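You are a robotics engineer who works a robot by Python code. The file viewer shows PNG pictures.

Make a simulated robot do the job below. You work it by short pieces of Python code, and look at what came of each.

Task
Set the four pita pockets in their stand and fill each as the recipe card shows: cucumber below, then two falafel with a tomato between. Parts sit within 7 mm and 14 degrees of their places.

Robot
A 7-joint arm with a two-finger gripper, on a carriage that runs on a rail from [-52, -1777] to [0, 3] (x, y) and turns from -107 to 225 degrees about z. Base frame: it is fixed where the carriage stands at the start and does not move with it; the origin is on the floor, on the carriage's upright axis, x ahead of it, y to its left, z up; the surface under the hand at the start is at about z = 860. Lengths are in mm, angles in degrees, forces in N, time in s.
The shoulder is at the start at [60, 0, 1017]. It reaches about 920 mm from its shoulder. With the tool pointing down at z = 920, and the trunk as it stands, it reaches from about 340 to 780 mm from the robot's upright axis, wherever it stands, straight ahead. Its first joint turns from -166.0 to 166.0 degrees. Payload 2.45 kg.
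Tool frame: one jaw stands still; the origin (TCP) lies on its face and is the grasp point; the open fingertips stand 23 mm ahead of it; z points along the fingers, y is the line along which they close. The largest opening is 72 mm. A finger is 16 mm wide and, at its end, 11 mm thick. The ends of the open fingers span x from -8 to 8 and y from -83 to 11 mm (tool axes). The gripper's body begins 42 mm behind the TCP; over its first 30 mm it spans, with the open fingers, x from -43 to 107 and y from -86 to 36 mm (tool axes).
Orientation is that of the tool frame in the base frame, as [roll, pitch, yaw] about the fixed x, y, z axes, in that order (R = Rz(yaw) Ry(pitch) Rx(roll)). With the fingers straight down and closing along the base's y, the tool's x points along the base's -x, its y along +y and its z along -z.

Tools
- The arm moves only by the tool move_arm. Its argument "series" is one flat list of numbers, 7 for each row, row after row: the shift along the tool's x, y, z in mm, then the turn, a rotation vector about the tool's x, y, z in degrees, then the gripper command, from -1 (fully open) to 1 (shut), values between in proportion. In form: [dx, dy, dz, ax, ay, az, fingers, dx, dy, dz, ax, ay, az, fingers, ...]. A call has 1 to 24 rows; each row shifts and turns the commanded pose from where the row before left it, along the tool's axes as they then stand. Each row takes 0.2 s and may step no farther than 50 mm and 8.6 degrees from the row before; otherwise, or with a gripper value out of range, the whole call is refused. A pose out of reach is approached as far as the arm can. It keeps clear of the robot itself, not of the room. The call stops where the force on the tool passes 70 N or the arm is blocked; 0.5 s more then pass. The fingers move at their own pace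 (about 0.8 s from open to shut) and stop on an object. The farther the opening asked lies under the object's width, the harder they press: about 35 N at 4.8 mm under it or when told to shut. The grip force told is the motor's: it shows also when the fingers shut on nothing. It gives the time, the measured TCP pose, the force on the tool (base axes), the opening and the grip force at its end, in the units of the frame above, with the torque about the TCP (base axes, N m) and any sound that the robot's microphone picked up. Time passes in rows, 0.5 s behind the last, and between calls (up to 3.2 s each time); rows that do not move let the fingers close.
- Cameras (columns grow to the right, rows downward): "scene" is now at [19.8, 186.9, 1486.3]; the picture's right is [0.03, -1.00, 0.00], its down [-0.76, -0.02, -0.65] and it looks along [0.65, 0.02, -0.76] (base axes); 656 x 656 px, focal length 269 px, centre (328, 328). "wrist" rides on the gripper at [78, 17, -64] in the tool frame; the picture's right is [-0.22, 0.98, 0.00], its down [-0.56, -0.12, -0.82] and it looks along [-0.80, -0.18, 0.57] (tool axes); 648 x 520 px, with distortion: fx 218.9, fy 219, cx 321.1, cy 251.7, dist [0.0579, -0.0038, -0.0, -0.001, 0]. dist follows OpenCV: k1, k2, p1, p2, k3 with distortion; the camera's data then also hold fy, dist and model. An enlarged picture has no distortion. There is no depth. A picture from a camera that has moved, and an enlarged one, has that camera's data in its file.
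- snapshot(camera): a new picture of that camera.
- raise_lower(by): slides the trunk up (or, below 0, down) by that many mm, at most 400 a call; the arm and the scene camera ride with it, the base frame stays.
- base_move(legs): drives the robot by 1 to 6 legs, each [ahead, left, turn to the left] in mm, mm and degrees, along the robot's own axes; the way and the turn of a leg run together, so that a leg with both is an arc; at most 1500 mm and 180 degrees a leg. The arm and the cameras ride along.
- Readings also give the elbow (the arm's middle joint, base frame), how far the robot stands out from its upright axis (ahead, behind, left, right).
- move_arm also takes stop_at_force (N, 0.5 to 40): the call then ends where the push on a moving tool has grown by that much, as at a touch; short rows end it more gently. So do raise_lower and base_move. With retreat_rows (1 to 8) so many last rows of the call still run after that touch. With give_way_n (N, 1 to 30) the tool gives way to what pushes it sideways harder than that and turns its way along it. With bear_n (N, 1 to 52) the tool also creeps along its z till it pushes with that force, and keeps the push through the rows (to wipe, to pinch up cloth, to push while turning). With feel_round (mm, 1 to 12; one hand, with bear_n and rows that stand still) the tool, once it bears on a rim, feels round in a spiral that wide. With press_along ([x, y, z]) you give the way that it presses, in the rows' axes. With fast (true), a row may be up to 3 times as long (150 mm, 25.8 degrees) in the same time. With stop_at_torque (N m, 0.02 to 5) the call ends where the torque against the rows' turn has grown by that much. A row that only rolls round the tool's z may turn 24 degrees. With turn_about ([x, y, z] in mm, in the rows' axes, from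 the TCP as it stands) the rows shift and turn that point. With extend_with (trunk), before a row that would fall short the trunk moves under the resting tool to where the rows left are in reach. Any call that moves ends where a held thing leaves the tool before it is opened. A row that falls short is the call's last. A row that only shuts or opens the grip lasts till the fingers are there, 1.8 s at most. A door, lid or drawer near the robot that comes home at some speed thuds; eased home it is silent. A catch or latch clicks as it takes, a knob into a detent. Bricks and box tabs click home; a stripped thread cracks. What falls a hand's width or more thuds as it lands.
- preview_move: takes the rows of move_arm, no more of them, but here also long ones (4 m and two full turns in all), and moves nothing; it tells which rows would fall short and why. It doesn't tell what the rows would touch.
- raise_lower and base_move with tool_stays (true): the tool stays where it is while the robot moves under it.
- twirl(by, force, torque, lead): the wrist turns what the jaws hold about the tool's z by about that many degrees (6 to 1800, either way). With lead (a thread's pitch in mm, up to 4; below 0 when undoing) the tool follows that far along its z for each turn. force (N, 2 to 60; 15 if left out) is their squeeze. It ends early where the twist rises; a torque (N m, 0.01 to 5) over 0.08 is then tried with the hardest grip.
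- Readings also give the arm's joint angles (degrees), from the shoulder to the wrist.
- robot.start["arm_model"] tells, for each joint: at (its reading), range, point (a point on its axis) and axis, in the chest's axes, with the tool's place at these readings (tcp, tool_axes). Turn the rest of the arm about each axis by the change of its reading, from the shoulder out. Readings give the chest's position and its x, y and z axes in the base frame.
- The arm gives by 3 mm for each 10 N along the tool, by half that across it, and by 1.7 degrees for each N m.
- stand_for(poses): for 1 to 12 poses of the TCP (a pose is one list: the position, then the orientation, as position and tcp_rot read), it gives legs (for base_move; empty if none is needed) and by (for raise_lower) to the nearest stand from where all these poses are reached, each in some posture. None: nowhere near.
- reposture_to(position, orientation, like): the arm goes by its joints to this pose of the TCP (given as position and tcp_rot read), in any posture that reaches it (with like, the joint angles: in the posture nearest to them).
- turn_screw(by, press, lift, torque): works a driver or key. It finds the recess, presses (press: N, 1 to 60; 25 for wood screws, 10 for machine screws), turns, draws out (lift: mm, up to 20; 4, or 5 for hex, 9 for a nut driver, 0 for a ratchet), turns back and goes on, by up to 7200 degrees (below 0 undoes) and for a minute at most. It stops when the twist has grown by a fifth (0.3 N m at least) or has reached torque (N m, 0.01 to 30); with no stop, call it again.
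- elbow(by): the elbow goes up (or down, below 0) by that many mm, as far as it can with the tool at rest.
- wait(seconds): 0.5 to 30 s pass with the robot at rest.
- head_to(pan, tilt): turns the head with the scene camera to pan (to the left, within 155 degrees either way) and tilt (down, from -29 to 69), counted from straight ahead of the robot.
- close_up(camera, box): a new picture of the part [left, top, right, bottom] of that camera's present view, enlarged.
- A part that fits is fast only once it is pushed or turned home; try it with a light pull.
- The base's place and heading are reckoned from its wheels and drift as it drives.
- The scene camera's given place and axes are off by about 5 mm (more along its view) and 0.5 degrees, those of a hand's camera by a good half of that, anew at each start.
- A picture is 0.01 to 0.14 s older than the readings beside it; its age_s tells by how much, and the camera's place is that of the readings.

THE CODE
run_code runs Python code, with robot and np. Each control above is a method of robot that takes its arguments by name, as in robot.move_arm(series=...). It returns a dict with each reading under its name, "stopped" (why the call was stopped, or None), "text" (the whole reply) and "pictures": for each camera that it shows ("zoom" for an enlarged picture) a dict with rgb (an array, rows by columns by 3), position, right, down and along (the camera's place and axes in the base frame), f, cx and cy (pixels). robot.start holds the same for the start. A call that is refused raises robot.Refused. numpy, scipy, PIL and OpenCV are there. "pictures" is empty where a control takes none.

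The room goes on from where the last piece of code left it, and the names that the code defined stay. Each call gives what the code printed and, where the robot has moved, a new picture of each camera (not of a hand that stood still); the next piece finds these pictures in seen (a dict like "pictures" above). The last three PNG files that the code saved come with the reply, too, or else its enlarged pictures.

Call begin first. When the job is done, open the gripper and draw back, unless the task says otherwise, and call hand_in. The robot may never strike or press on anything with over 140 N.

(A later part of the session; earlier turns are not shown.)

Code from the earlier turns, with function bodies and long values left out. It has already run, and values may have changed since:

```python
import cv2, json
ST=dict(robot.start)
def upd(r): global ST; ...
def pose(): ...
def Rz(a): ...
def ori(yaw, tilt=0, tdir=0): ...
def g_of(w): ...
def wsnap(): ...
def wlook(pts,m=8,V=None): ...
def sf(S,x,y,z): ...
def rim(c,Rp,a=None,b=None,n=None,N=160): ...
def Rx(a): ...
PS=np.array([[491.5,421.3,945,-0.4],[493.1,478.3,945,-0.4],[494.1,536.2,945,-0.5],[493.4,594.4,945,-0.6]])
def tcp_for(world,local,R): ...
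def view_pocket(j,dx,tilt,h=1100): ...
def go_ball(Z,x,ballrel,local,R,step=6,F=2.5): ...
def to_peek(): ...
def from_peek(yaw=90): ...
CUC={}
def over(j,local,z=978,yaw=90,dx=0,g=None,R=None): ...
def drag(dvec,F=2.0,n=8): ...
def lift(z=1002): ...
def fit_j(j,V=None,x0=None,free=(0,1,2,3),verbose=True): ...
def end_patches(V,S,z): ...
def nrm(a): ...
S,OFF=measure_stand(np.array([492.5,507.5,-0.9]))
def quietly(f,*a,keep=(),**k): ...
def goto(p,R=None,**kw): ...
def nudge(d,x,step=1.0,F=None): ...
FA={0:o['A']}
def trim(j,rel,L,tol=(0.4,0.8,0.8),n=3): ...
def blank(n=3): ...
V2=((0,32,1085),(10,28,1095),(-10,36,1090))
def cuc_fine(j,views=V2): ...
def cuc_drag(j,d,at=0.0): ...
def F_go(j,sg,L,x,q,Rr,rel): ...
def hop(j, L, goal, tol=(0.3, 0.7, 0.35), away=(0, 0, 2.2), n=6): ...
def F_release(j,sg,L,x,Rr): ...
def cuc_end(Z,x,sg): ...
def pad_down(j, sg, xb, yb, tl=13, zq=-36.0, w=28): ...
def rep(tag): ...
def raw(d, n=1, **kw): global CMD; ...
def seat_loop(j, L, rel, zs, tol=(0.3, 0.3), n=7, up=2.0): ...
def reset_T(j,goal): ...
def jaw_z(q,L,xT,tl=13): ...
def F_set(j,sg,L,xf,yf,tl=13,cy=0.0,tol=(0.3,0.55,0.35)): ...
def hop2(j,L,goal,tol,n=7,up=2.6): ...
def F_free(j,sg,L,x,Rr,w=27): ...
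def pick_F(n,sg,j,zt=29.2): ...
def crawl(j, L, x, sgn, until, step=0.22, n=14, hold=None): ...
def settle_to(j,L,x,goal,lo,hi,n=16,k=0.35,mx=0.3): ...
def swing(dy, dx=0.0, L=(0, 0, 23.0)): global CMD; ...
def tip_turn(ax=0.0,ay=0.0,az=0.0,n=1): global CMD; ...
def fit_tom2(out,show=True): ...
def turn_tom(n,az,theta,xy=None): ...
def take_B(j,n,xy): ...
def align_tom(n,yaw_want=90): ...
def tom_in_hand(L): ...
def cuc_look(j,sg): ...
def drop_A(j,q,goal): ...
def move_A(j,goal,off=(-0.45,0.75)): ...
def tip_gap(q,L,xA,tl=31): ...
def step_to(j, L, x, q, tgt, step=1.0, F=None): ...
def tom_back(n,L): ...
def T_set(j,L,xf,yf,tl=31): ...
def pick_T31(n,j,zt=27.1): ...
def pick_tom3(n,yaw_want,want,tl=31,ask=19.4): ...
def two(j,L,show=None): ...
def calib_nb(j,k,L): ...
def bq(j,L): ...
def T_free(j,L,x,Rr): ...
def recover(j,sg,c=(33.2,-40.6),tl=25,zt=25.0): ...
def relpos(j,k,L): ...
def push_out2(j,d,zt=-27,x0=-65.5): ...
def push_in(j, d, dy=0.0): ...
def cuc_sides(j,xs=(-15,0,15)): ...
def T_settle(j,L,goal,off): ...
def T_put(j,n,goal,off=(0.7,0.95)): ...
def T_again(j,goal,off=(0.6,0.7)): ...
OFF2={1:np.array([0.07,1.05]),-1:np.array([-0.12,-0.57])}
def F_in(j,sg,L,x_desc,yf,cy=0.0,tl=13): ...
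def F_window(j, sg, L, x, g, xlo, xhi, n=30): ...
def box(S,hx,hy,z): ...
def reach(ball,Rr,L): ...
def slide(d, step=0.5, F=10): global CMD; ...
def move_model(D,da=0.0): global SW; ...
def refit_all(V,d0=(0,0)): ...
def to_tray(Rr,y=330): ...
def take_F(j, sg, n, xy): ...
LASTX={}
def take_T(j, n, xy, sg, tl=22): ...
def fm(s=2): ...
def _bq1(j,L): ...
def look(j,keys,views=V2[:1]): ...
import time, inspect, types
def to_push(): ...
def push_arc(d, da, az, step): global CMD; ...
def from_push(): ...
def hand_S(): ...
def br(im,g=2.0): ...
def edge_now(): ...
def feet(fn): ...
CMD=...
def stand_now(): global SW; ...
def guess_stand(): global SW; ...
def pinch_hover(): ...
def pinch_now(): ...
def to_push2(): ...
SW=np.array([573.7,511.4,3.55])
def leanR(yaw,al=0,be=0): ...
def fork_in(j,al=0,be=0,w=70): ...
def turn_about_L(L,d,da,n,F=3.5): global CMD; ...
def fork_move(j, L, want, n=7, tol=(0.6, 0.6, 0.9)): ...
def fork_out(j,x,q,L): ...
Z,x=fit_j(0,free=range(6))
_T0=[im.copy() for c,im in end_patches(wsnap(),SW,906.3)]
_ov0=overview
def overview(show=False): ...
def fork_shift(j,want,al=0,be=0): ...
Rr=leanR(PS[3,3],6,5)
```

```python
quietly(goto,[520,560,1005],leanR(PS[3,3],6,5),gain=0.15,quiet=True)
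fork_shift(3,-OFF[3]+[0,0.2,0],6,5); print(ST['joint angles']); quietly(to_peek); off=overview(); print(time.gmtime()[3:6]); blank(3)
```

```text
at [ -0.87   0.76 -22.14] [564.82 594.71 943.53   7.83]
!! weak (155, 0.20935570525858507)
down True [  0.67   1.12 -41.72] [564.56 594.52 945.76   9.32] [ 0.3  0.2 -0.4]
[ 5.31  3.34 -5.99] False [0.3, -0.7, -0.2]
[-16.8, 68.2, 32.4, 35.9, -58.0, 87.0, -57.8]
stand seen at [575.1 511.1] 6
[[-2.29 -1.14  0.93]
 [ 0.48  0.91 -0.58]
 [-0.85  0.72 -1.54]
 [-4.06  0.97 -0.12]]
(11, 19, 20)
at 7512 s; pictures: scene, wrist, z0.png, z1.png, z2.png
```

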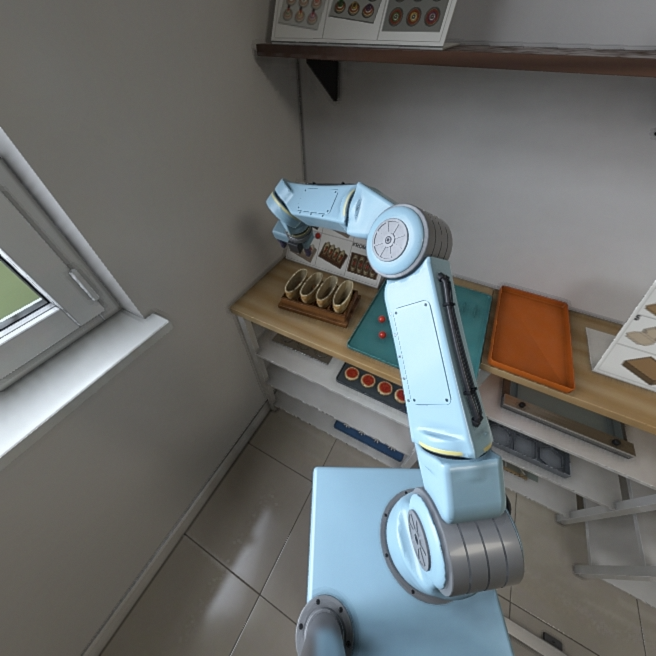

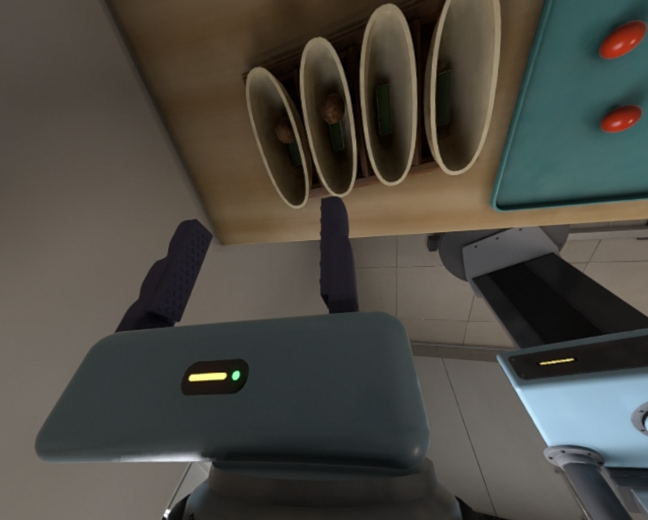

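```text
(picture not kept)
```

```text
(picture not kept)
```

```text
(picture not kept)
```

```python
def fork_push(j,dx,dy=0.0,al=0,be=0):
    Z,x,q,L=fork_in(j,al,be); assert abs(q[:2]).max()<2.5
    nudge([0,0,0.8],x,step=1); upd(robot.wait(seconds=0.5)); Z,x0,q0=quietly(bq,j,L); Rs=Rz(SW[2]); p0=pose()[0]; tot=np.zeros(2); want=np.array([dx,dy]); done=np.zeros(2)
    for it in range(16):
        e=(want-done)*np.sign(want); act=(e>0.45)&(np.abs(tot)<np.abs(want)+[6,2.5])
        if not act.any(): break
        s=np.sign(want)*act*np.where(e>2,[1.0,0.6],[0.6,0.4]); r=raw(Rs@np.r_[s,0],n=2,stop_at_force=3.5); tot+=s; upd(robot.wait(seconds=0.5))
        Z,x,q=quietly(bq,j,L); done=(Rs.T@(x[:3]-x0[:3]))[:2]; print('  cmd',tot,'hand',(Rs.T@(pose()[0]-p0))[:2],'pita',done,'z %.1f yaw %.1f'%(x[2]-x0[2],x[3]-x0[3]),ST['wrist_force'],QUAL[0])
        if r['stopped']: globals()['CMD']=pose(); break
    turn_about_L(L,Rs@np.r_[-np.sign(want)*[1.5,0.8],2.5],0,5); ax=Rz(x[3]).T@CMD[1][:,2]
    nudge(-ax*12,x,step=2); nudge(-ax*30,x,step=6); quietly(lift); PS[j,:2]+=want; LASTX.clear()
quietly(from_peek,90); fork_push(0,2.3,1.6)
quietly(goto,[520,560,1005],leanR(PS[3,3],6,5),gain=0.15,quiet=True); fork_push(3,4.0,0,6,5)
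quietly(to_peek); off=overview(); print(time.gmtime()[3:6]); blank(3)
```

```text
at [ -0.18   0.31 -21.36] [577.53 426.06 945.     4.32]
down True [ -0.31   0.11 -40.99] [577.89 425.65 945.     4.68] [ 1.5 -0.3 -1.1]
  cmd [1.  0.4] hand [ 1.97 -0.62] pita [-1.11  0.55] z 0.4 yaw -0.1 [-0.1, 0.2, -0.2] 205
  cmd [2.  0.8] hand [0.97 1.14] pita [0.62 2.01] z 1.4 yaw -0.8 [0.2, -0.2, 0.0] 206
  cmd [2.6 0.8] hand [1.48 1.31] pita [ 0.76 -0.47] z -0.7 yaw -0.7 [0.0, -1.1, 0.8] 210
  cmd [3.2 1.4] hand [ 2.3  -0.04] pita [0.61 2.52] z -0.4 yaw -1.2 [-0.4, 0.3, 0.2] 205
  cmd [3.8 1.4] hand [2.87 1.02] pita [1.83 2.66] z -0.1 yaw -1.9 [0.2, 0.4, 0.0] 206
  cmd [4.4 1.4] hand [2.83 2.03] pita [2.13 4.88] z -1.1 yaw -3.0 [-0.2, -0.2, 0.3] 206
at [ -0.23   0.45 -20.64] [566.01 598.15 943.96   3.46]
!! weak (128, 0.25012861484587756)
down True [ -0.55  -3.33 -39.6 ] [565.17 601.48 944.32   4.32] [1.3 0.3 0.2]
Traceback (most recent call last):
  File "code407", line 13, in <module>
    quietly(goto,[520,560,1005],leanR(PS[3,3],6,5),gain=0.15,quiet=True); fork_push(3,4.0,0,6,5)
                                                                          ~~~~~~~~~^^^^^^^^^^^^^
  File "code407", line 2, in fork_push
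    Z,x,q,L=fork_in(j,al,be); assert abs(q[:2]).max()<2.5
                                     ^^^^^^^^^^^^^^^^^^^^
AssertionError
at 7552 s; pictures: scene, wrist, pita.png
```

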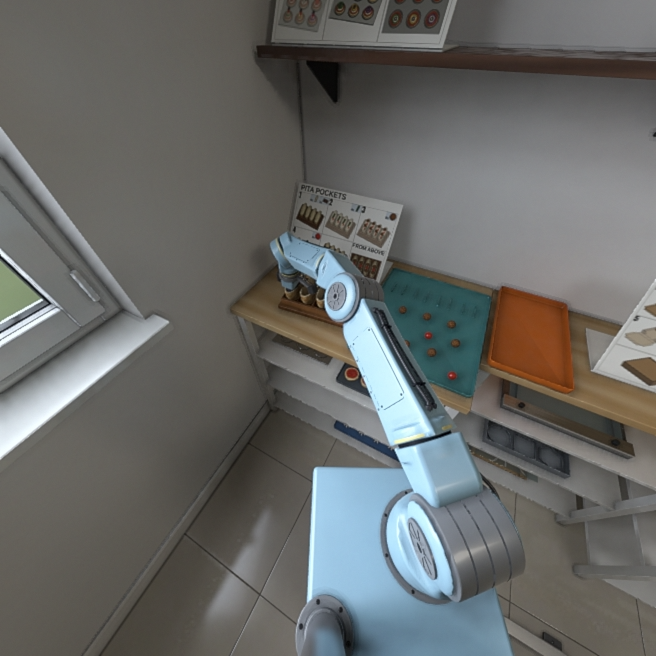

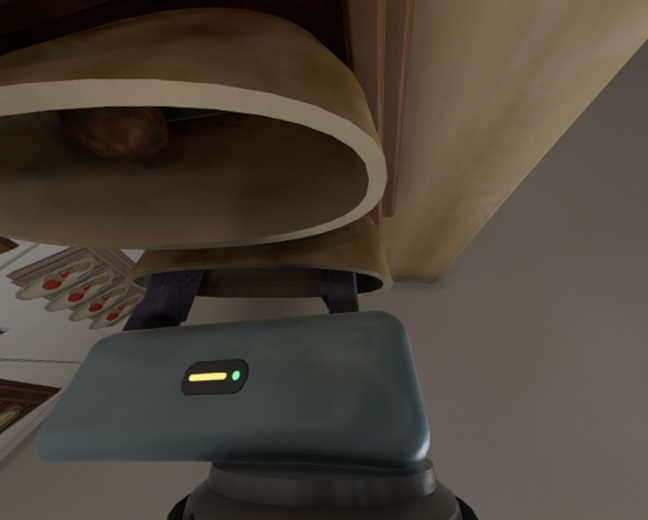

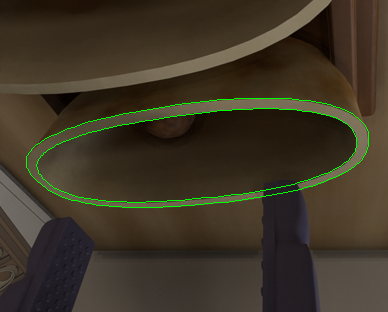

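```python
j=3; L=np.array([0,-35,23.]); Rs=Rz(SW[2]); x=PS[3].copy(); nudge([0,0,0.5],x,step=1); upd(robot.wait(seconds=0.5)); p0=pose()[0]
def fx(j):
    V=wsnap(); Z=wlook(rim(PS[j,:3],Rz(PS[j,3])),14,V); st=np.r_[XL[:4]]
    x=_rimfit([Z],st,free=(0,2),rng=(3,2,1.2,0.8,0.8),verbose=False); return x[:4].copy(),NFIT
XL=np.array([566.0,598.2,944.0,3.5]); XL,nf=fx(3); x00=XL.copy(); print(XL,nf)
for it in range(12):
    r=raw(Rs@np.array([0.8,0,0]),n=2,stop_at_force=3.5); upd(robot.wait(seconds=0.5)); XL,nf=fx(3); h=Rs.T@(pose()[0]-p0)
    print(h,XL-x00,nf,ST['wrist_force'])
    if XL[0]-x00[0]>3.6 or h[0]>7.6 or r['stopped']: break
turn_about_L(L,Rs@np.r_[-2.0,0,2.5],0,5); ax=Rz(x[3]).T@CMD[1][:,2]
nudge(-ax*12,x,step=2); nudge(-ax*30,x,step=6); quietly(lift); PS[3,0]+=4; LASTX.clear()
quietly(to_peek); off=overview(); print(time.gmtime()[3:6]); blank(3)
```

```text
[565.43 598.2  945.18   3.5 ] (100, 0.23606329599662895)
[0.8  1.55 2.7 ] [0.35 0.   1.04 0.  ] (136, 0.2224541149072396) [-0.1, 0.1, 0.5]
[0.8  1.55 2.6 ] [0.31 0.   1.08 0.  ] (133, 0.2186660747420633) [-0.6, -0.5, 0.2]
[1.52 1.91 2.9 ] [-0.58  0.    0.76  0.  ] (130, 0.17610091567718122) [0.7, 0.2, -0.4]
[4.09 1.25 2.3 ] [-0.22  0.    0.92  0.  ] (137, 0.16628042266539358) [-0.5, 0.1, 0.1]
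[4.09 1.25 2.3 ] [-0.31  0.    0.9   0.  ] (141, 0.14835107715475285) [0.5, 0.3, 0.6]
[4.6  1.52 2.9 ] [-0.33  0.    0.81  0.  ] (142, 0.19852475070176784) [0.7, -0.1, -0.8]
[4.8  1.51 2.2 ] [1.14 0.   0.35 0.  ] (151, 0.1787736041783898) [-0.6, 0.6, 0.5]
[4.8  1.51 2.3 ] [1.2  0.   0.36 0.  ] (152, 0.1766120500554142) [0.7, 0.2, 0.1]
[6.96 0.77 1.7 ] [1.17 0.   1.39 0.  ] (101, 0.2691575366723146) [-0.6, -0.4, 0.2]
[6.96 0.77 1.8 ] [1.11 0.   1.11 0.  ] (108, 0.23398454779487365) [0.6, 0.6, 0.5]
[6.85 2.18 3.  ] [0.86 0.   1.36 0.  ] (155, 0.15187220929113687) [0.7, -0.8, -0.5]
[9.64 1.91 3.2 ] [4.02 0.   1.67 0.  ] (128, 0.22679729707409457) [-0.2, 0.3, 0.1]
stand seen at [573.4 512.2] 6
[[-0.42 -0.69  2.07]
 [ 0.52  0.99 -0.51]
 [-0.85  0.77 -1.45]
 [-0.97  2.72  0.02]]
(11, 23, 12)
at 7577 s; pictures: scene, wrist, z0.png, z1.png, z2.png
```

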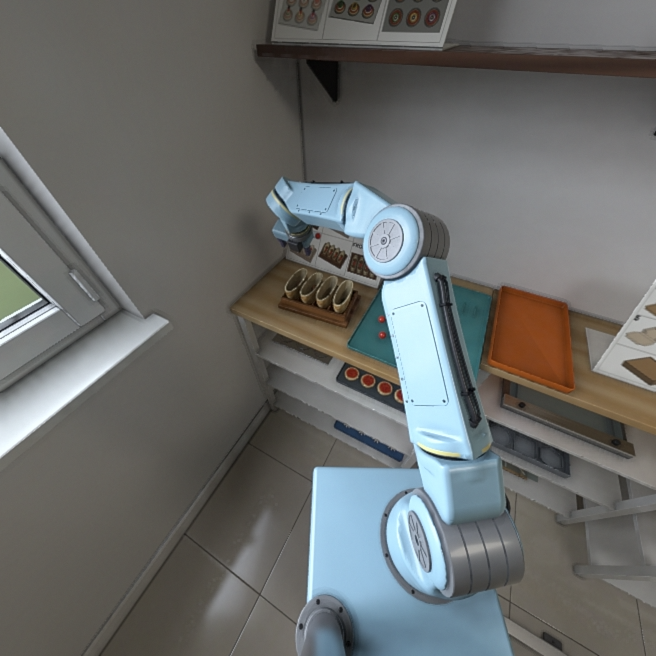

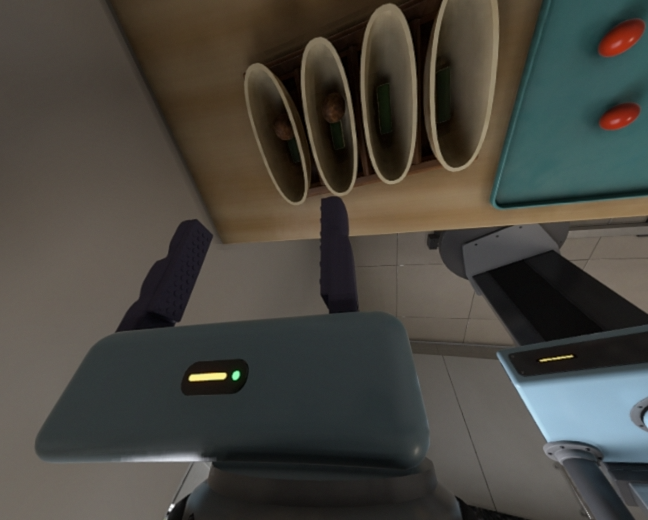

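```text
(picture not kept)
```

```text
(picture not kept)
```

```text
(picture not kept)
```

```python
quietly(from_peek,90)
def steptest(p,R,L,n=16,st=0.35):
    quietly(goto,tcp_for(p,L,R),R,gain=0.15,quiet=True,g=g_of(24)); upd(robot.wait(seconds=0.6)); c0=CMD[0]+CMD[1]@L; out=[]
    for i in range(n):
        r=raw(Rz(SW[2])@np.array([st,0,0])); pp,RR=pose(); out.append(np.r_[(i+1)*st,Rz(SW[2]).T@(pp+RR@L-c0),r['joint angles']])
    with np.printoptions(precision=2,suppress=True,linewidth=150): print(np.array(out))
steptest(np.r_[PS[3,:2]+[-4,-5],975],ori(90+PS[3,3])@Rx(27),np.array([4.6,-11,26.4])); blank(3)
```

```text
[[  0.35   0.77   3.24   0.78 -22.8   64.5   20.    45.7  -65.3   70.8  -39.4 ]
 [  0.7    0.84   1.98   2.23 -22.7   64.4   20.    46.   -65.2   70.6  -39.3 ]
 [  1.05   0.81   1.58   2.23 -22.7   64.3   20.    46.2  -65.2   70.5  -39.2 ]
 [  1.4    0.79   1.68   2.19 -22.6   64.3   20.    46.2  -65.2   70.5  -39.2 ]
 [  1.75   0.81   1.64   2.23 -22.6   64.3   20.    46.1  -65.2   70.5  -39.2 ]
 [  2.1    1.54   1.38   0.67 -22.7   64.5   20.    45.6  -65.2   70.8  -39.7 ]
 [  2.45   4.02   1.42   0.43 -22.7   64.8   20.    45.1  -65.1   70.9  -39.9 ]
 [  2.8    3.92   1.43   0.63 -22.7   64.8   20.    45.1  -65.2   70.9  -39.9 ]
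 [  3.15   3.87   1.35   0.69 -22.7   64.8   20.    45.1  -65.2   70.9  -39.9 ]
 [  3.5    3.86   1.25   0.69 -22.7   64.8   20.    45.1  -65.2   70.9  -39.9 ]
 [  3.85   3.53   0.17   2.43 -22.6   64.7   20.    45.4  -65.1   70.8  -39.8 ]
 [  4.2    5.17  -0.39  -0.61 -22.6   64.9   20.    44.9  -65.1   70.9  -40.  ]
 [  4.55   5.07  -0.39  -0.51 -22.6   64.9   20.    44.9  -65.1   70.9  -40.  ]
 [  4.9    5.06  -0.49  -0.41 -22.6   64.9   20.    44.9  -65.1   70.9  -40.  ]
 [  5.25   5.44   0.79  -0.11 -22.6   65.    20.    44.7  -65.1   70.9  -40.2 ]
 [  5.6    5.44   0.79  -0.11 -22.6   65.    20.    44.7  -65.1   70.9  -40.2 ]]
at 7587 s; pictures: scene, wrist, z0.png, z1.png, z2.png
```

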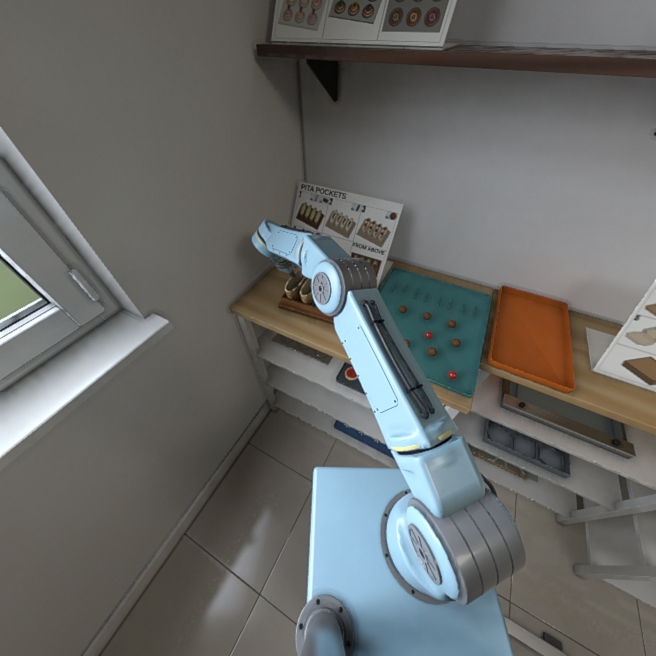

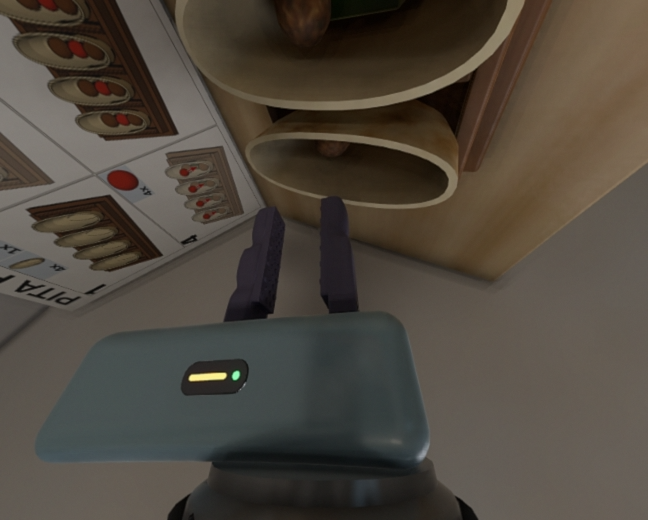

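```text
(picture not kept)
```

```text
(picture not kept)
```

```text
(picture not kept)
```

```python
def steptest(p,R,L,n=12,st=0.35,w=0.8,pr=True):
    quietly(goto,tcp_for(p,L,R),R,gain=0.15,quiet=True,g=g_of(24)); upd(robot.wait(seconds=1.5)); c0=CMD[0]+CMD[1]@L; out=[]
    for i in range(n):
        r=raw(Rz(SW[2])@np.array([st,0,0])); pp,RR=pose(); a=Rz(SW[2]).T@(pp+RR@L-c0)
        if w: r=upd(robot.wait(seconds=w))
        pp,RR=pose(); out.append(np.r_[(i+1)*st,a,Rz(SW[2]).T@(pp+RR@L-c0),r['joint angles'][:4],r['chest']['position'][2] if isinstance(r.get('chest'),dict) else 0])
    out=np.array(out)
    with np.printoptions(precision=2,suppress=True,linewidth=170): print(out)
    print('sd',(out[:,4:7]-np.c_[out[:,0],0*out[:,:2]]).std(0))
LT=np.array([4.6,-11,26.4])
steptest(np.r_[PS[3,:2]+[-4,-5],975],ori(90+PS[3,3])@Rx(27),LT)
steptest(np.r_[PS[0,:2]+[-4,-5],975],ori(90+PS[0,3])@Rx(27),LT); print(ST['text']); blank(3)
```

```text
[[  0.35   0.34  -0.59   0.59   0.35  -0.55   0.6  -22.7   64.2   19.9   46.5    0.  ]
 [  0.7    0.06   0.32   1.36  -0.     0.33   1.69 -22.7   64.4   19.9   46.1    0.  ]
 [  1.05  -0.     0.33   1.69  -0.     0.33   1.69 -22.7   64.4   19.9   46.1    0.  ]
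 [  1.4    0.1    0.76  -0.44   0.08   0.62  -0.34 -22.7   64.5   19.9   46.1    0.  ]
 [  1.75   0.6    0.89  -0.24   1.04  -0.04  -1.04 -22.7   64.6   19.8   45.8    0.  ]
 [  2.1    1.07  -0.04  -1.01   1.04  -0.04  -1.04 -22.7   64.6   19.8   45.8    0.  ]
 [  2.45   1.04  -0.04  -1.04   1.04  -0.04  -1.04 -22.7   64.6   19.8   45.8    0.  ]
 [  2.8    2.06   1.8   -0.64   1.89   1.82  -0.61 -22.7   64.8   19.8   45.4    0.  ]
 [  3.15   1.86   1.82  -0.64   2.56   1.37  -0.41 -22.7   64.7   19.8   45.6    0.  ]
 [  3.5    3.77   0.3   -0.74   3.1    0.24  -0.51 -22.7   64.8   19.8   45.4    0.  ]
 [  3.85   3.1    0.24  -0.51   3.06   0.24  -0.54 -22.7   64.8   19.8   45.4    0.  ]
 [  4.2    3.52   0.58  -0.41   2.79   0.75  -0.85 -22.7   64.9   19.8   45.1    0.  ]]
sd [0.41 0.62 0.95]
[[ 0.35  0.6   0.42 -1.61  0.6   0.42 -1.61 -4.   45.6  22.5  89.7   0.  ]
 [ 0.7   0.47  1.53 -2.51  0.47  1.53 -2.61 -4.   45.6  22.5  89.4   0.  ]
 [ 1.05  0.47  1.53 -2.61  0.47  1.53 -2.61 -4.   45.6  22.5  89.4   0.  ]
 [ 1.4   0.47  1.53 -2.61  0.47  1.53 -2.61 -4.   45.6  22.5  89.4   0.  ]
 [ 1.75  1.18  1.69 -0.81  1.08  1.59 -1.01 -3.9  45.6  22.6  89.1   0.  ]
 [ 2.1   2.03 -0.77 -1.21  1.94 -0.66 -1.11 -3.8  45.6  22.6  89.2   0.  ]
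 [ 2.45  1.94 -0.66 -1.11  1.94 -0.66 -1.11 -3.8  45.6  22.6  89.2   0.  ]
 [ 2.8   1.94 -0.66 -1.11  1.94 -0.66 -1.11 -3.8  45.6  22.6  89.2   0.  ]
 [ 3.15  4.51  0.38  0.59  4.31  0.39  0.49 -3.8  45.7  22.6  89.    0.  ]
 [ 3.5   4.3   0.29  0.49  4.31  0.39  0.49 -3.8  45.7  22.6  88.9   0.  ]
 [ 3.85  3.98  1.68 -1.11  3.79  1.73 -1.11 -3.9  45.9  22.6  88.7   0.  ]
 [ 4.2   4.65 -0.53 -1.01  4.56 -0.42 -0.91 -3.8  45.9  22.6  88.8   0.  ]]
sd [0.63 0.95 1.  ]
time: 7621.3
position: [556.9, 422.4, 992.4]
tcp_rot: [-153.1, 0.1, -84.4]
wrist_force: [0.1, -0.5, 0.3]
mean force: [-0.06, -0.08, 0.17]
moment: [0.0, 0.02, -0.01]
width: 23.6
grasp_force: 0.1
joint angles: [-3.8, 45.9, 22.6, 88.8, -68.5, 44.7, -21.9]
elbow: [324.9, 190.8, 1336.4]
trunk travel left (down, up): [-563.0, 27.0]
robot x, y, heading: [1.9, -0.7, 24.8]
stands out: [738.0, 1002.0, 245.0, 1830.0]
chest position: [-0.1, -0.7, 1078.8]
chest axes: [[0.9061, 0.423, 0.0], [-0.423, 0.9061, 0.0], [0.0, 0.0, 1.0]]
head pan, tilt: [1.6, 49.4]
at 7621 s; pictures: scene, wrist, z0.png, z1.png, z2.png
```

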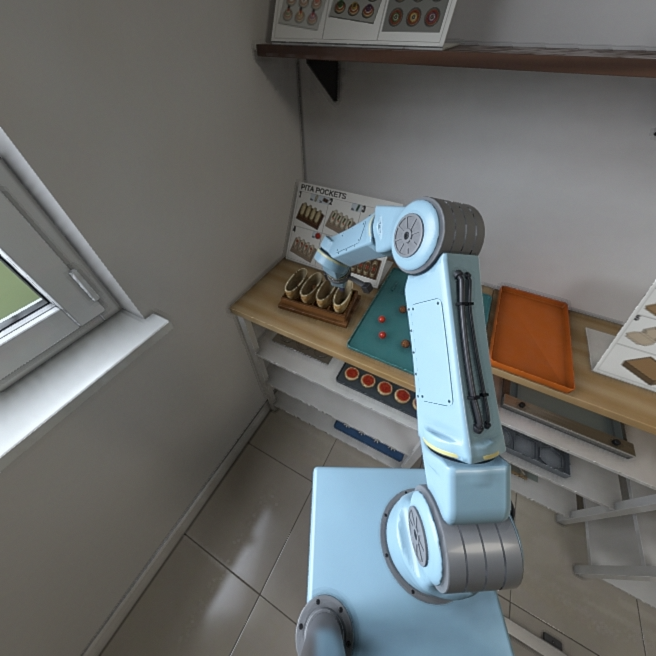

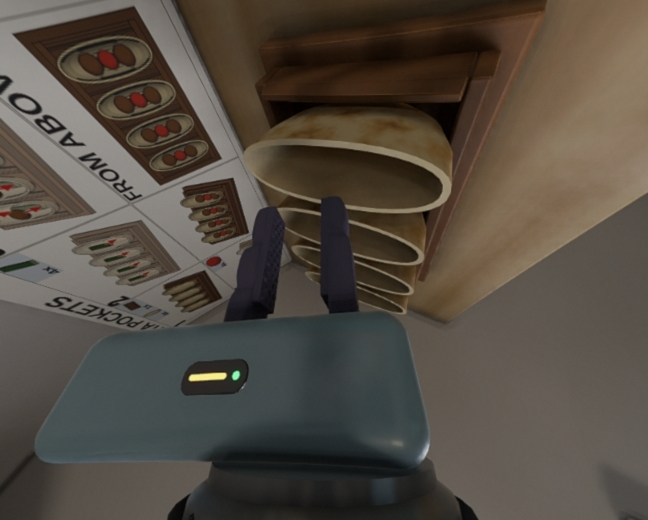

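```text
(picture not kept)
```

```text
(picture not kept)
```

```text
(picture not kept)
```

```python
quietly(goto,[520,560,1005],leanR(PS[3,3],6,5),gain=0.15,quiet=True)
j=3; Rr=leanR(PS[j,3],6,5); L=np.array([0,-35,23.]); ax=Rz(PS[j,3]).T@Rr[:,2]
Z,x=quietly(over,j,L,R=Rr,dx=-ax[0]*20,z=990,g=g_of(70))
r=quietly(go_ball,Z,x,[-ax[0]*15,0,-12],L,Rr,step=6); assert not r['stopped']
Z,x,q=quietly(trim,j,[0.5,-0.3,-22],L,tol=(0.6,0.5,1.5),n=3); print(q)
r=nudge(np.array([1.5,-0.3,-40.5])-q,x,step=1.0,F=2.0); print(bool(r['stopped']),fm(0.6))
r=turn_about_L(L,Rz(SW[2])@np.r_[1.5,-3.0,0.3],-0.7,12); print(bool(r['stopped']),r['wrist_force'])
turn_about_L(L,Rz(SW[2])@np.r_[-1.0,0.8,2.5],0,5); nudge(-ax*12,x,step=2); nudge(-ax*30,x,step=6); quietly(lift); PS[3,1]-=2; LASTX.clear()
quietly(to_peek); off=overview()
for j in (0,1): print(j,cuc_fine(j,V2[:2]),cuc_sides(j))
for j in (2,3): print(j,cuc_look(j,-1)); o=look(j,'A')
print(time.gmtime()[3:6])
```

```text
[  0.73  -0.49 -21.8 ]
False [ 0.8  0.1 -0.4]
False [0.3, 0.7, 2.4]
stand seen at [572.85 510.9 ] 6
[[-0.36 -0.62  2.15]
 [ 0.6   1.11 -0.46]
 [-0.81  0.89 -1.4 ]
 [-1.85  1.71  0.19]]
cucumber ends [[-25.05, 20.15], [-25.0, 20.15]] centre -2.44
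sides [[-6.62, 6.83], [-6.25, 7.13], [-10.0, 7.45]] centre [ 0.1   0.44 -1.27]
0 [-25.02  20.15] [[ -6.62   6.83]
 [ -6.25   7.13]
 [-10.     7.45]]
cucumber ends [[-21.85, 24.25], [-21.5, 24.35]] centre 1.31
sides [[-6.4, 6.83], [-8.07, 6.8], [-10.0, 6.83]] centre [ 0.21 -0.64 -1.59]
1 [-21.67  24.3 ] [[ -6.4    6.83]
 [ -8.07   6.8 ]
 [-10.     6.83]]
2 [-0.92 -0.87]
pocket 2 A x 19.19 y -1.80 yaw -0 q 0.78 (sd 0.00)
3 [-3.22 -3.17]
pocket 3 A x 20.35 y -1.06 yaw 10 q 0.22 (sd 0.00)
(11, 28, 53)
at 7659 s; pictures: scene, wrist, pita.png, a.png, top.png
```

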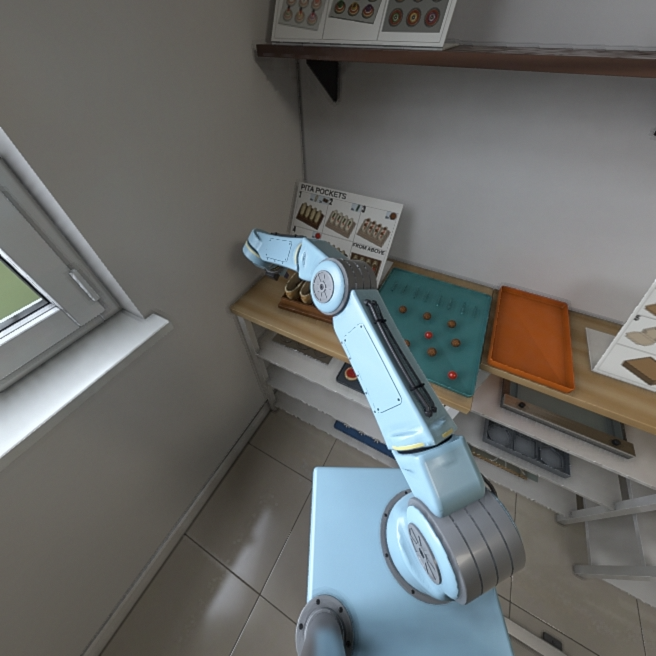

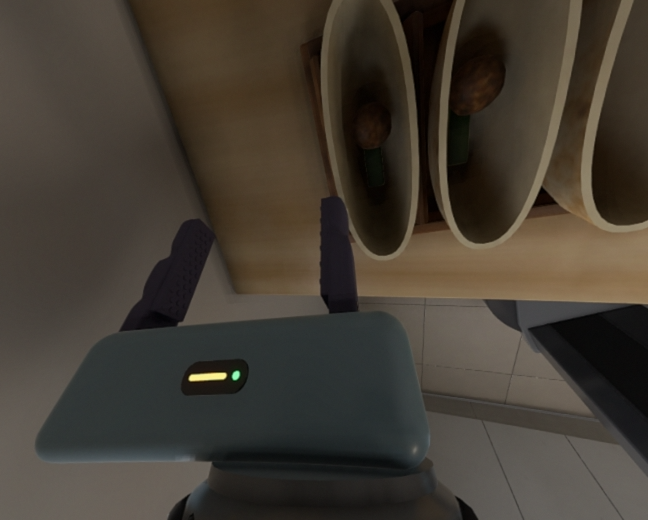

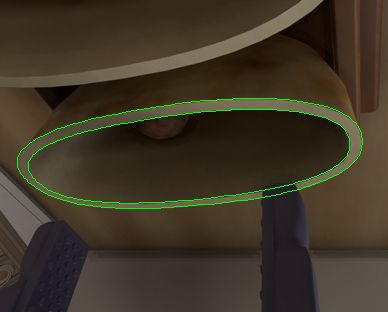

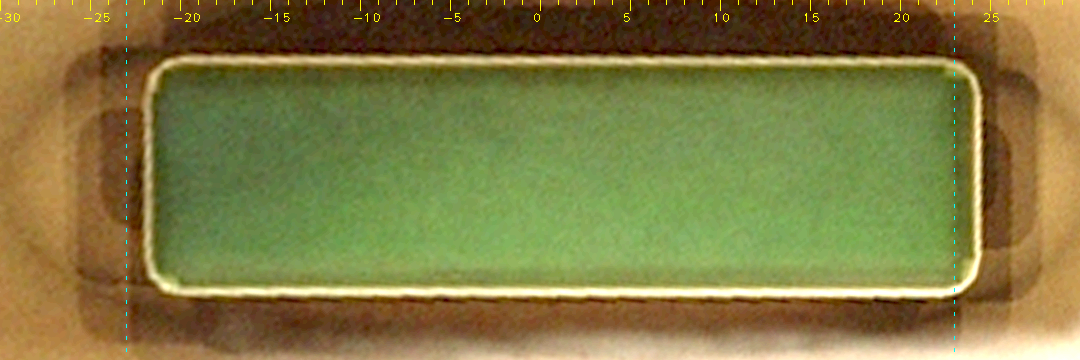

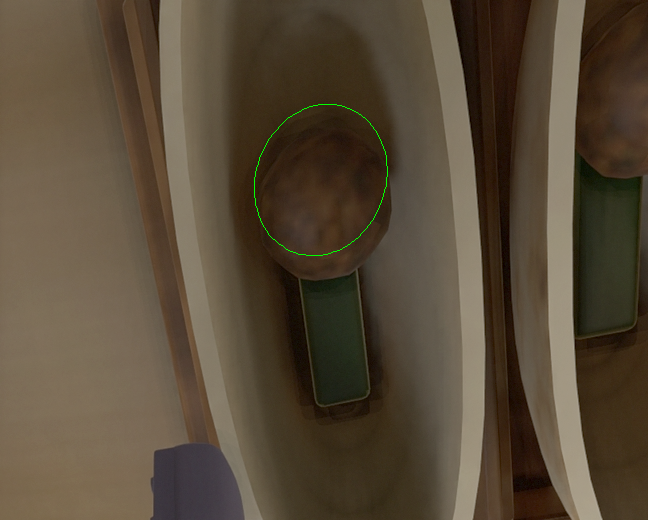

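```python
FA[3]=np.array([15.5,-1.1,0,0]); o=look(3,'A')
print(CUC,OFF2,V2)
```

```text
pocket 3 A x 15.96 y -1.14 yaw -1 q 0.65 (sd 0.00)
{0: array([-2.44, -0.25]), 1: array([ 1.31, -0.67]), 2: array([-0.9 ,  0.64]), 3: array([-3.2 , -0.49])} {1: array([0.07, 1.05]), -1: array([-0.12, -0.57])} ((0, 32, 1085), (10, 28, 1095), (-10, 36, 1090))
at 7660 s; pictures: scene, wrist, top.png
```

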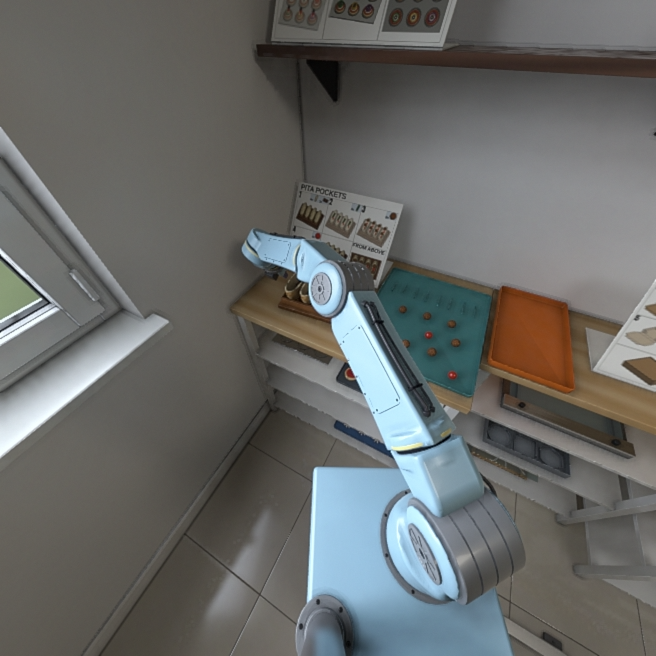

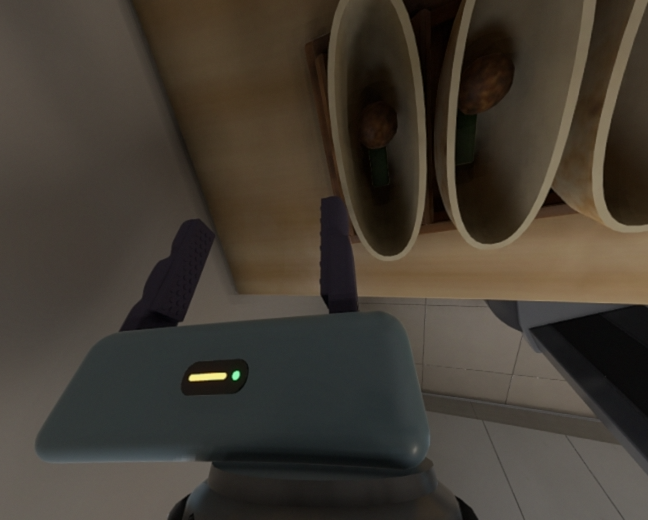

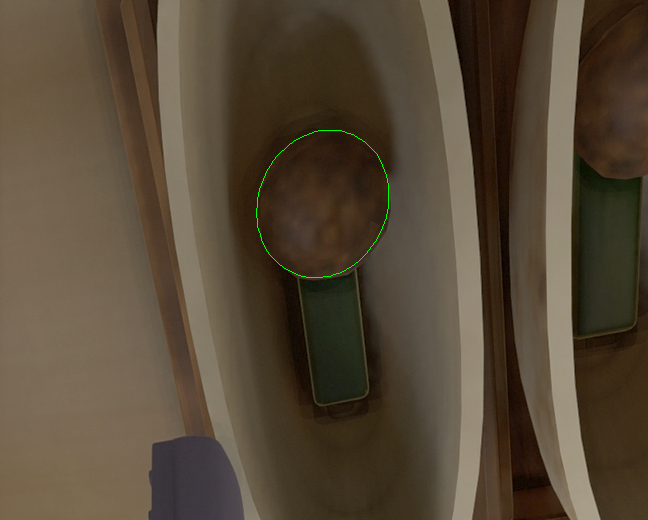

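```python
for j in (3,2,1,0):
    for v in ((0,32,1085),(20,25,1130)):
        Z,x=quietly(view_pocket,j,*v); Z,x6=fit_j(j,x0=x[:4],free=range(6),verbose=False); print(j,x6,NFIT)
blank(3)
```

```text
3 [565.78 599.06 944.9    3.77  -2.15  -1.53] (267, 0.09394626550858234)
3 [566.63 598.19 942.84   3.73  -1.42  -0.06] (318, 0.08585146858203585)
2 [568.55 541.3  944.55   2.06  -3.16  -0.05] (258, 0.08454028532566124)
2 [569.31 540.79 945.08   2.09  -2.47   0.76] (319, 0.07530121804370968)
1 [575.04 484.29 945.66   3.1   -2.36   0.22] (256, 0.08655026982577926)
1 [574.3  484.2  944.77   3.03  -3.61   0.85] (314, 0.06051211876841982)
0 [579.18 426.65 943.35   5.6   -1.83   0.71] (264, 0.09804955607815578)
0 [577.67 425.61 944.38   5.6   -2.95   1.52] (307, 0.06903800249756685)
at 7667 s; pictures: scene, wrist, z0.png, z1.png, z2.png
```

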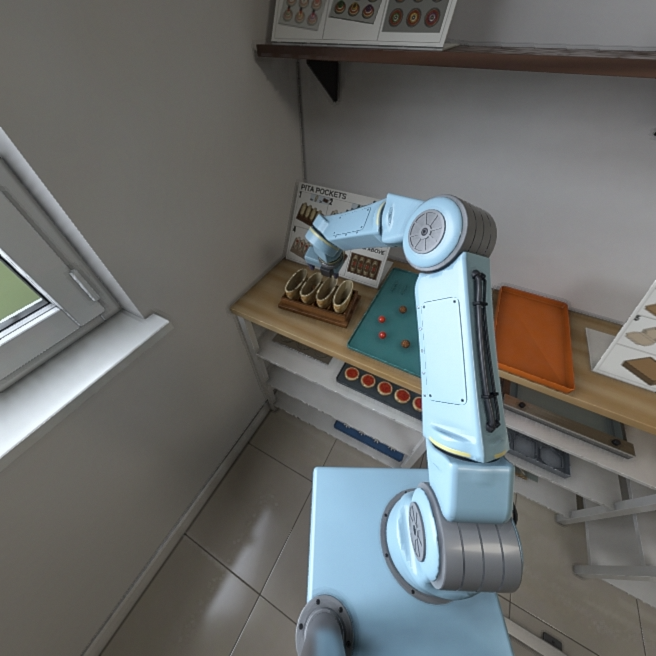

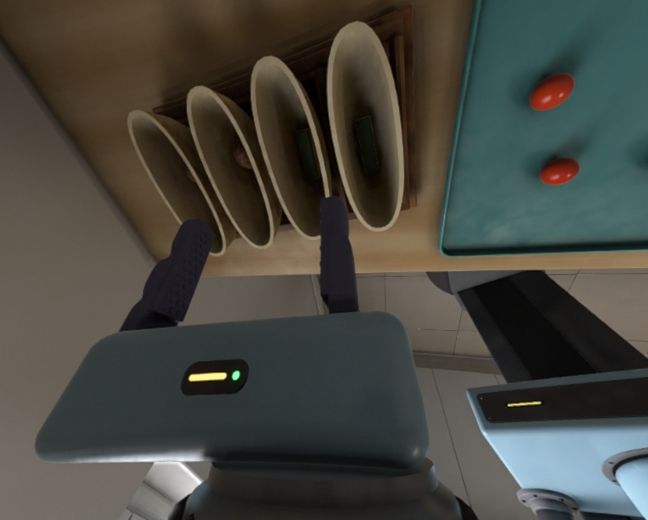

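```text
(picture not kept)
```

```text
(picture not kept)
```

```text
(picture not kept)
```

```python
quietly(from_peek,90); push_out2(3,1.5)
def cuc_drag2(j,d,at,al):
    Rr=leanR(PS[j,3],al,0); L=np.array([0,6,23.]); t=np.tan(np.radians(al))
    Z,x=quietly(over,j,L,R=Rr,dx=at-12,z=985,g=g_of(2))
    r=quietly(go_ball,Z,x,[at-6,0,-20],L,Rr,step=6); assert not r['stopped']
    Z,x,q=quietly(trim,j,[at-2,0,-40],L,tol=(1,0.8,1.5),n=2); print(q)
    r=nudge([at-q[0],-q[1],-53-q[2]],x,step=0.8,F=1.5); assert r['stopped']
    drag([0,0,0],n=2); Z,x,q=bq(j,L); print(q); drag(Rz(x[3])@np.array([d,0,0]),n=8); Z,x,q=bq(j,L); print(q,ST['wrist_force'])
    nudge([-1,0,5],x,step=1.5); nudge([-6,0,35],x,step=8); quietly(lift)
cuc_drag2(3,4.2,-19,18); quietly(to_peek); print(cuc_look(3,-1)); FA[3][0]+=CUC[3][0]+3.2; o=look(3,'A'); off=overview(); print(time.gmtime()[3:6])
```

```text
start [-64.96   0.25 -27.01] [-2.62 58.07  0.38] 1.3583025513118594
   [-64.87  -0.01 -26.99] [-0.1   0.03  0.02] -0.0
   [-64.92  -0.04 -27.  ] [-0.11  0.06  0.01] -0.0
   [-64.22   0.02 -26.96] [ 0.07  0.31 -0.2 ] -0.0
   [-62.96  -0.19 -27.1 ] [ 0.46  0.21 -0.14] 0.0
   [-63.04  -0.23 -27.05] [ 0.5   0.24 -0.15] 0.1
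   [-63.03  -0.22 -27.05] [ 0.47  0.21 -0.13] 0.0
   [-62.98  -0.17 -27.08] [ 0.42  0.18 -0.11] 0.0
   [-63.27  -0.59 -26.83] [ 1.21  0.45 -0.2 ] -0.4
[-21.3    0.32 -39.62]
[-19.69   0.31 -46.68]
[-15.81  -0.19 -46.66] [0.0, 0.4, 2.5]
[-0.42 -0.52]
pocket 3 A x 18.49 y -0.82 yaw -1 q 0.63 (sd 0.00)
stand seen at [573.25 511.4 ] 6
[[-0.34 -0.7   2.15]
 [ 0.55  1.   -0.44]
 [-0.88  0.81 -1.41]
 [-0.41  1.95  0.01]]
(11, 35, 24)
at 7715 s; pictures: scene, wrist, pita.png, top.png
```

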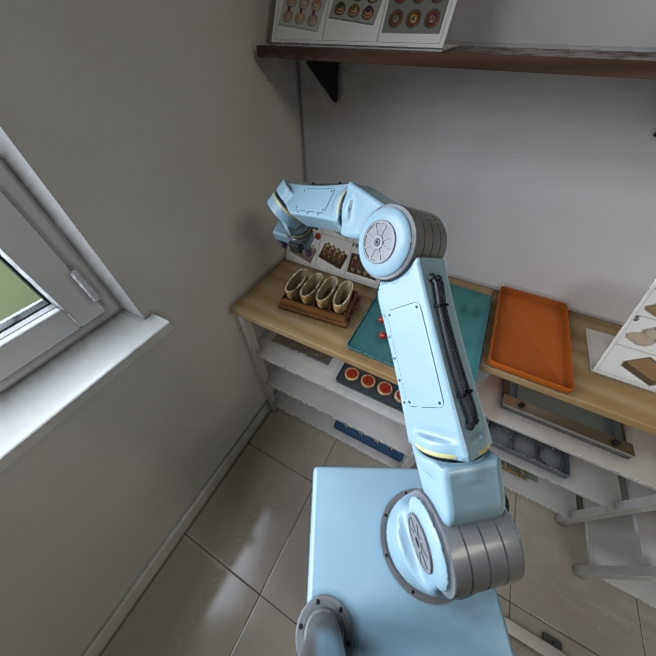

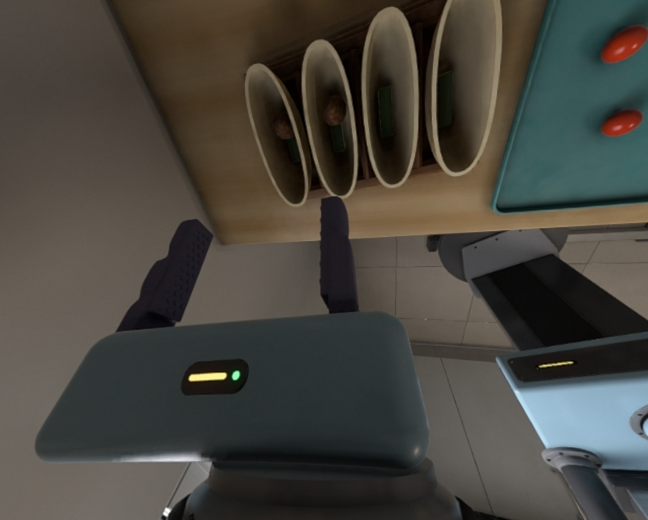

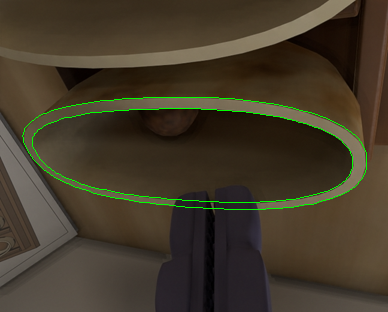

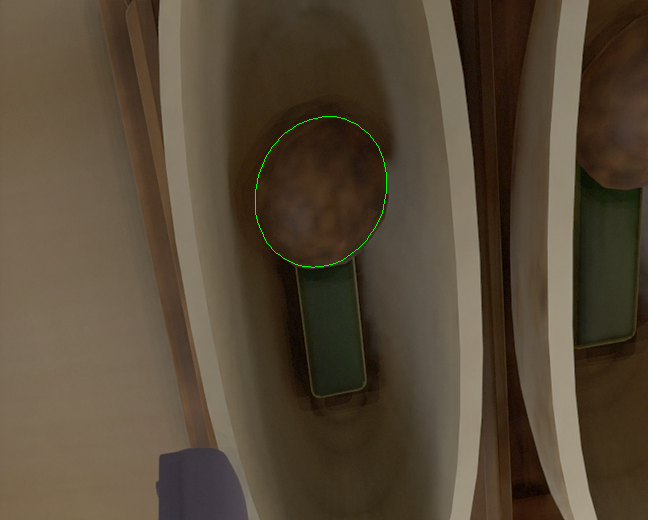

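```python
quietly(from_peek,90); j=3; Rr=leanR(PS[j,3],18,0); L=np.array([0,-1,23.])
Z,x=quietly(over,j,L,R=Rr,dx=-22,z=985,g=g_of(2)); r=quietly(go_ball,Z,x,[-16,0,-20],L,Rr,step=6); assert not r['stopped']
Z,x,q=quietly(trim,j,[-9.5,-4.5,-41],L,tol=(0.8,0.8,1.2),n=3); Z,x,q,r0,a0=relpos(j,2,L); print(q,r0)
for it in range(16):
    raw(Rz(x[3])@np.array([0,-0.55,0])); upd(robot.wait(seconds=0.6)); Z,x,q,r1,a1=relpos(j,2,L); print('  ',q,(r1-r0).round(2),'%.1f'%(a1-a0),ST['wrist_force'])
    if r1[1]-r0[1]<-1.25 or abs(ST['wrist_force'][1])>2.5 or q[1]<-11: break
nudge([-2,-q[1],3],x,step=1.5); nudge([-8,0,30],x,step=8); quietly(lift); PS[3,1]-=1.4
quietly(cuc_drag2,3,2.4,-17,18); quietly(to_peek); print(cuc_look(3,-1)); FA[3][0]+=CUC[3][0]+0.47; o=look(3,'A'); print(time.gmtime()[3:6])
```

```text
[-10.17  -4.74 -40.02] [-1.01 58.8   0.08]
   [ -9.49  -3.82 -40.63] [ 0.13 -0.28  0.22] 0.3 [0.4, 0.0, 0.1]
   [ -9.16  -5.1  -39.51] [ 0.12 -0.05 -0.05] 0.3 [0.3, -0.3, -0.2]
   [ -9.14  -5.08 -39.52] [ 0.09 -0.08 -0.02] 0.2 [-0.2, -0.2, 0.0]
   [ -9.57  -6.29 -39.56] [ 0.03 -0.16  0.26] 0.2 [0.6, 0.3, 0.2]
   [-10.55  -6.82 -39.5 ] [ 0.02 -0.09  0.14] 0.1 [-0.2, 0.5, 0.1]
   [-10.54  -6.81 -39.56] [-0.02 -0.09  0.16] 0.1 [-0.7, -0.1, -0.4]
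   [-10.17  -7.7  -39.49] [ 0.06 -0.08  0.  ] 0.2 [0.0, 0.5, -0.7]
   [-10.12  -7.53 -40.63] [ 0.03 -0.23  0.3 ] 0.2 [-0.7, -0.1, 0.3]
   [ -9.78  -8.56 -40.55] [ 0.08 -0.15  0.11] 0.2 [0.6, 0.3, -0.1]
   [ -9.79  -8.57 -40.6 ] [ 0.09 -0.17  0.09] 0.2 [-0.1, -0.8, 0.2]
   [-10.22  -9.49 -40.42] [-0.21 -0.55  0.07] 1.0 [-0.1, -0.5, -0.1]
   [-10.23  -9.49 -40.46] [-0.22 -0.54  0.06] 1.1 [-0.1, -0.3, -0.6]
   [ -9.95  -9.49 -40.47] [-0.27 -1.17  0.1 ] 2.6 [0.6, -0.2, -0.5]
   [ -9.99  -9.46 -40.49] [-0.23 -1.19  0.11] 2.6 [-0.1, 0.1, 0.2]
   [-10.76  -9.11 -40.64] [-0.39 -1.72  0.13] 3.3 [0.1, 0.9, -0.8]
[0.63 0.73]
pocket 3 A x 19.34 y -0.84 yaw -1 q 0.63 (sd 0.00)
(11, 40, 7)
at 7771 s; pictures: scene, wrist, pita.png, top.png
```

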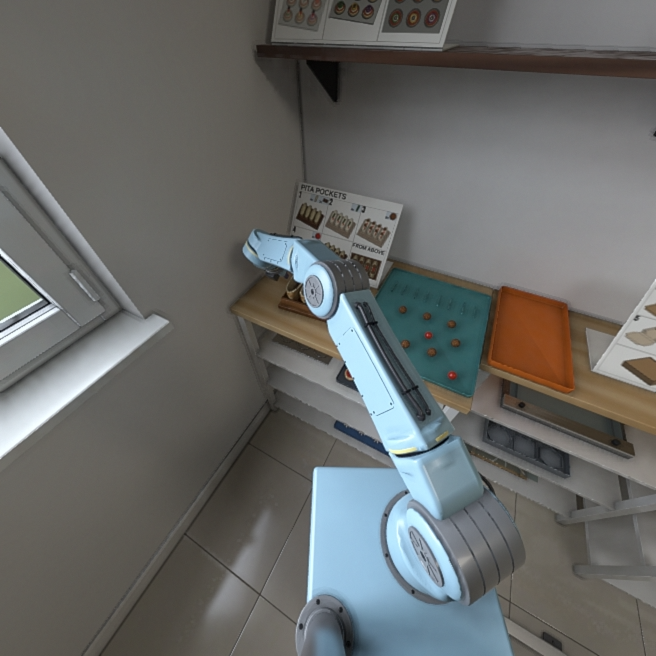

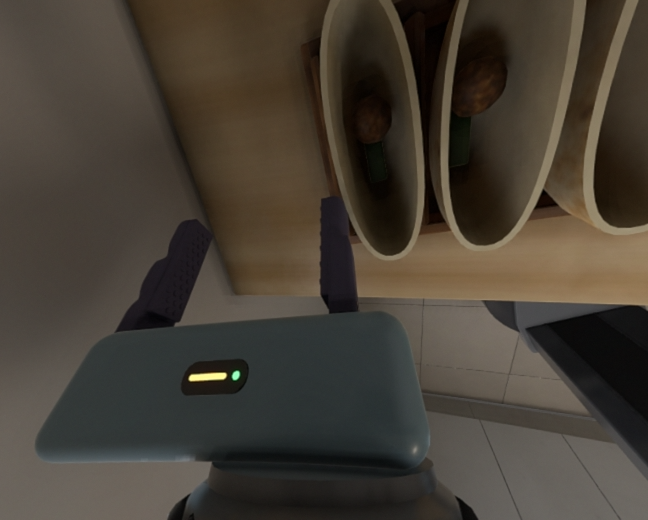

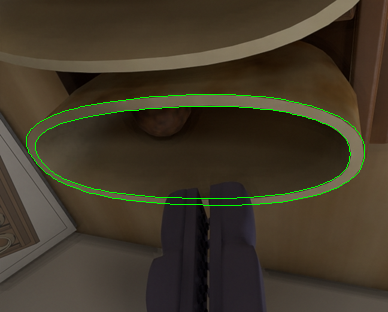

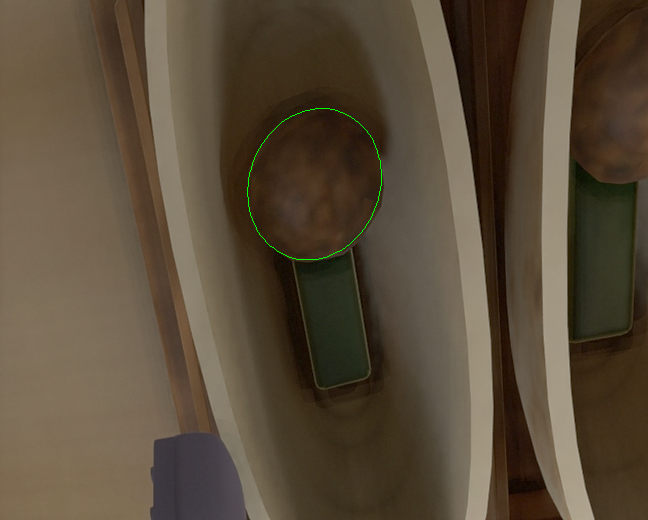

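```python
for j in (0,1,2): CUC[j][1]=0.2
cuc_drag(2,2.0,at=-12); print(cuc_look(2,-1)); FA[2][0]+=CUC[2][0]+0.9; o=look(2,'A')
cuc_drag(1,-1.7); print(cuc_fine(1,V2[:2]))
cuc_drag(0,3.4); print(cuc_fine(0,V2[:2])); off=overview(); print(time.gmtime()[3:6])
```

```text
[-0.57 -0.52]
pocket 2 A x 19.44 y -2.39 yaw -0 q 0.77 (sd 0.00)
cucumber ends [[-23.9, 22.15], [-23.8, 22.25]] centre -0.82
[-23.85  22.2 ]
cucumber ends [[-24.05, 21.7], [-24.05, 21.75]] centre -1.16
[-24.05  21.73]
stand seen at [573.9  511.25] 6
[[-0.55 -0.61  2.08]
 [ 0.33  0.86 -0.57]
 [-0.89  0.58 -1.4 ]
 [-0.86  0.41  3.02]]
(11, 42, 46)
at 7834 s; pictures: scene, wrist, top.png, pita.png, a.png
```

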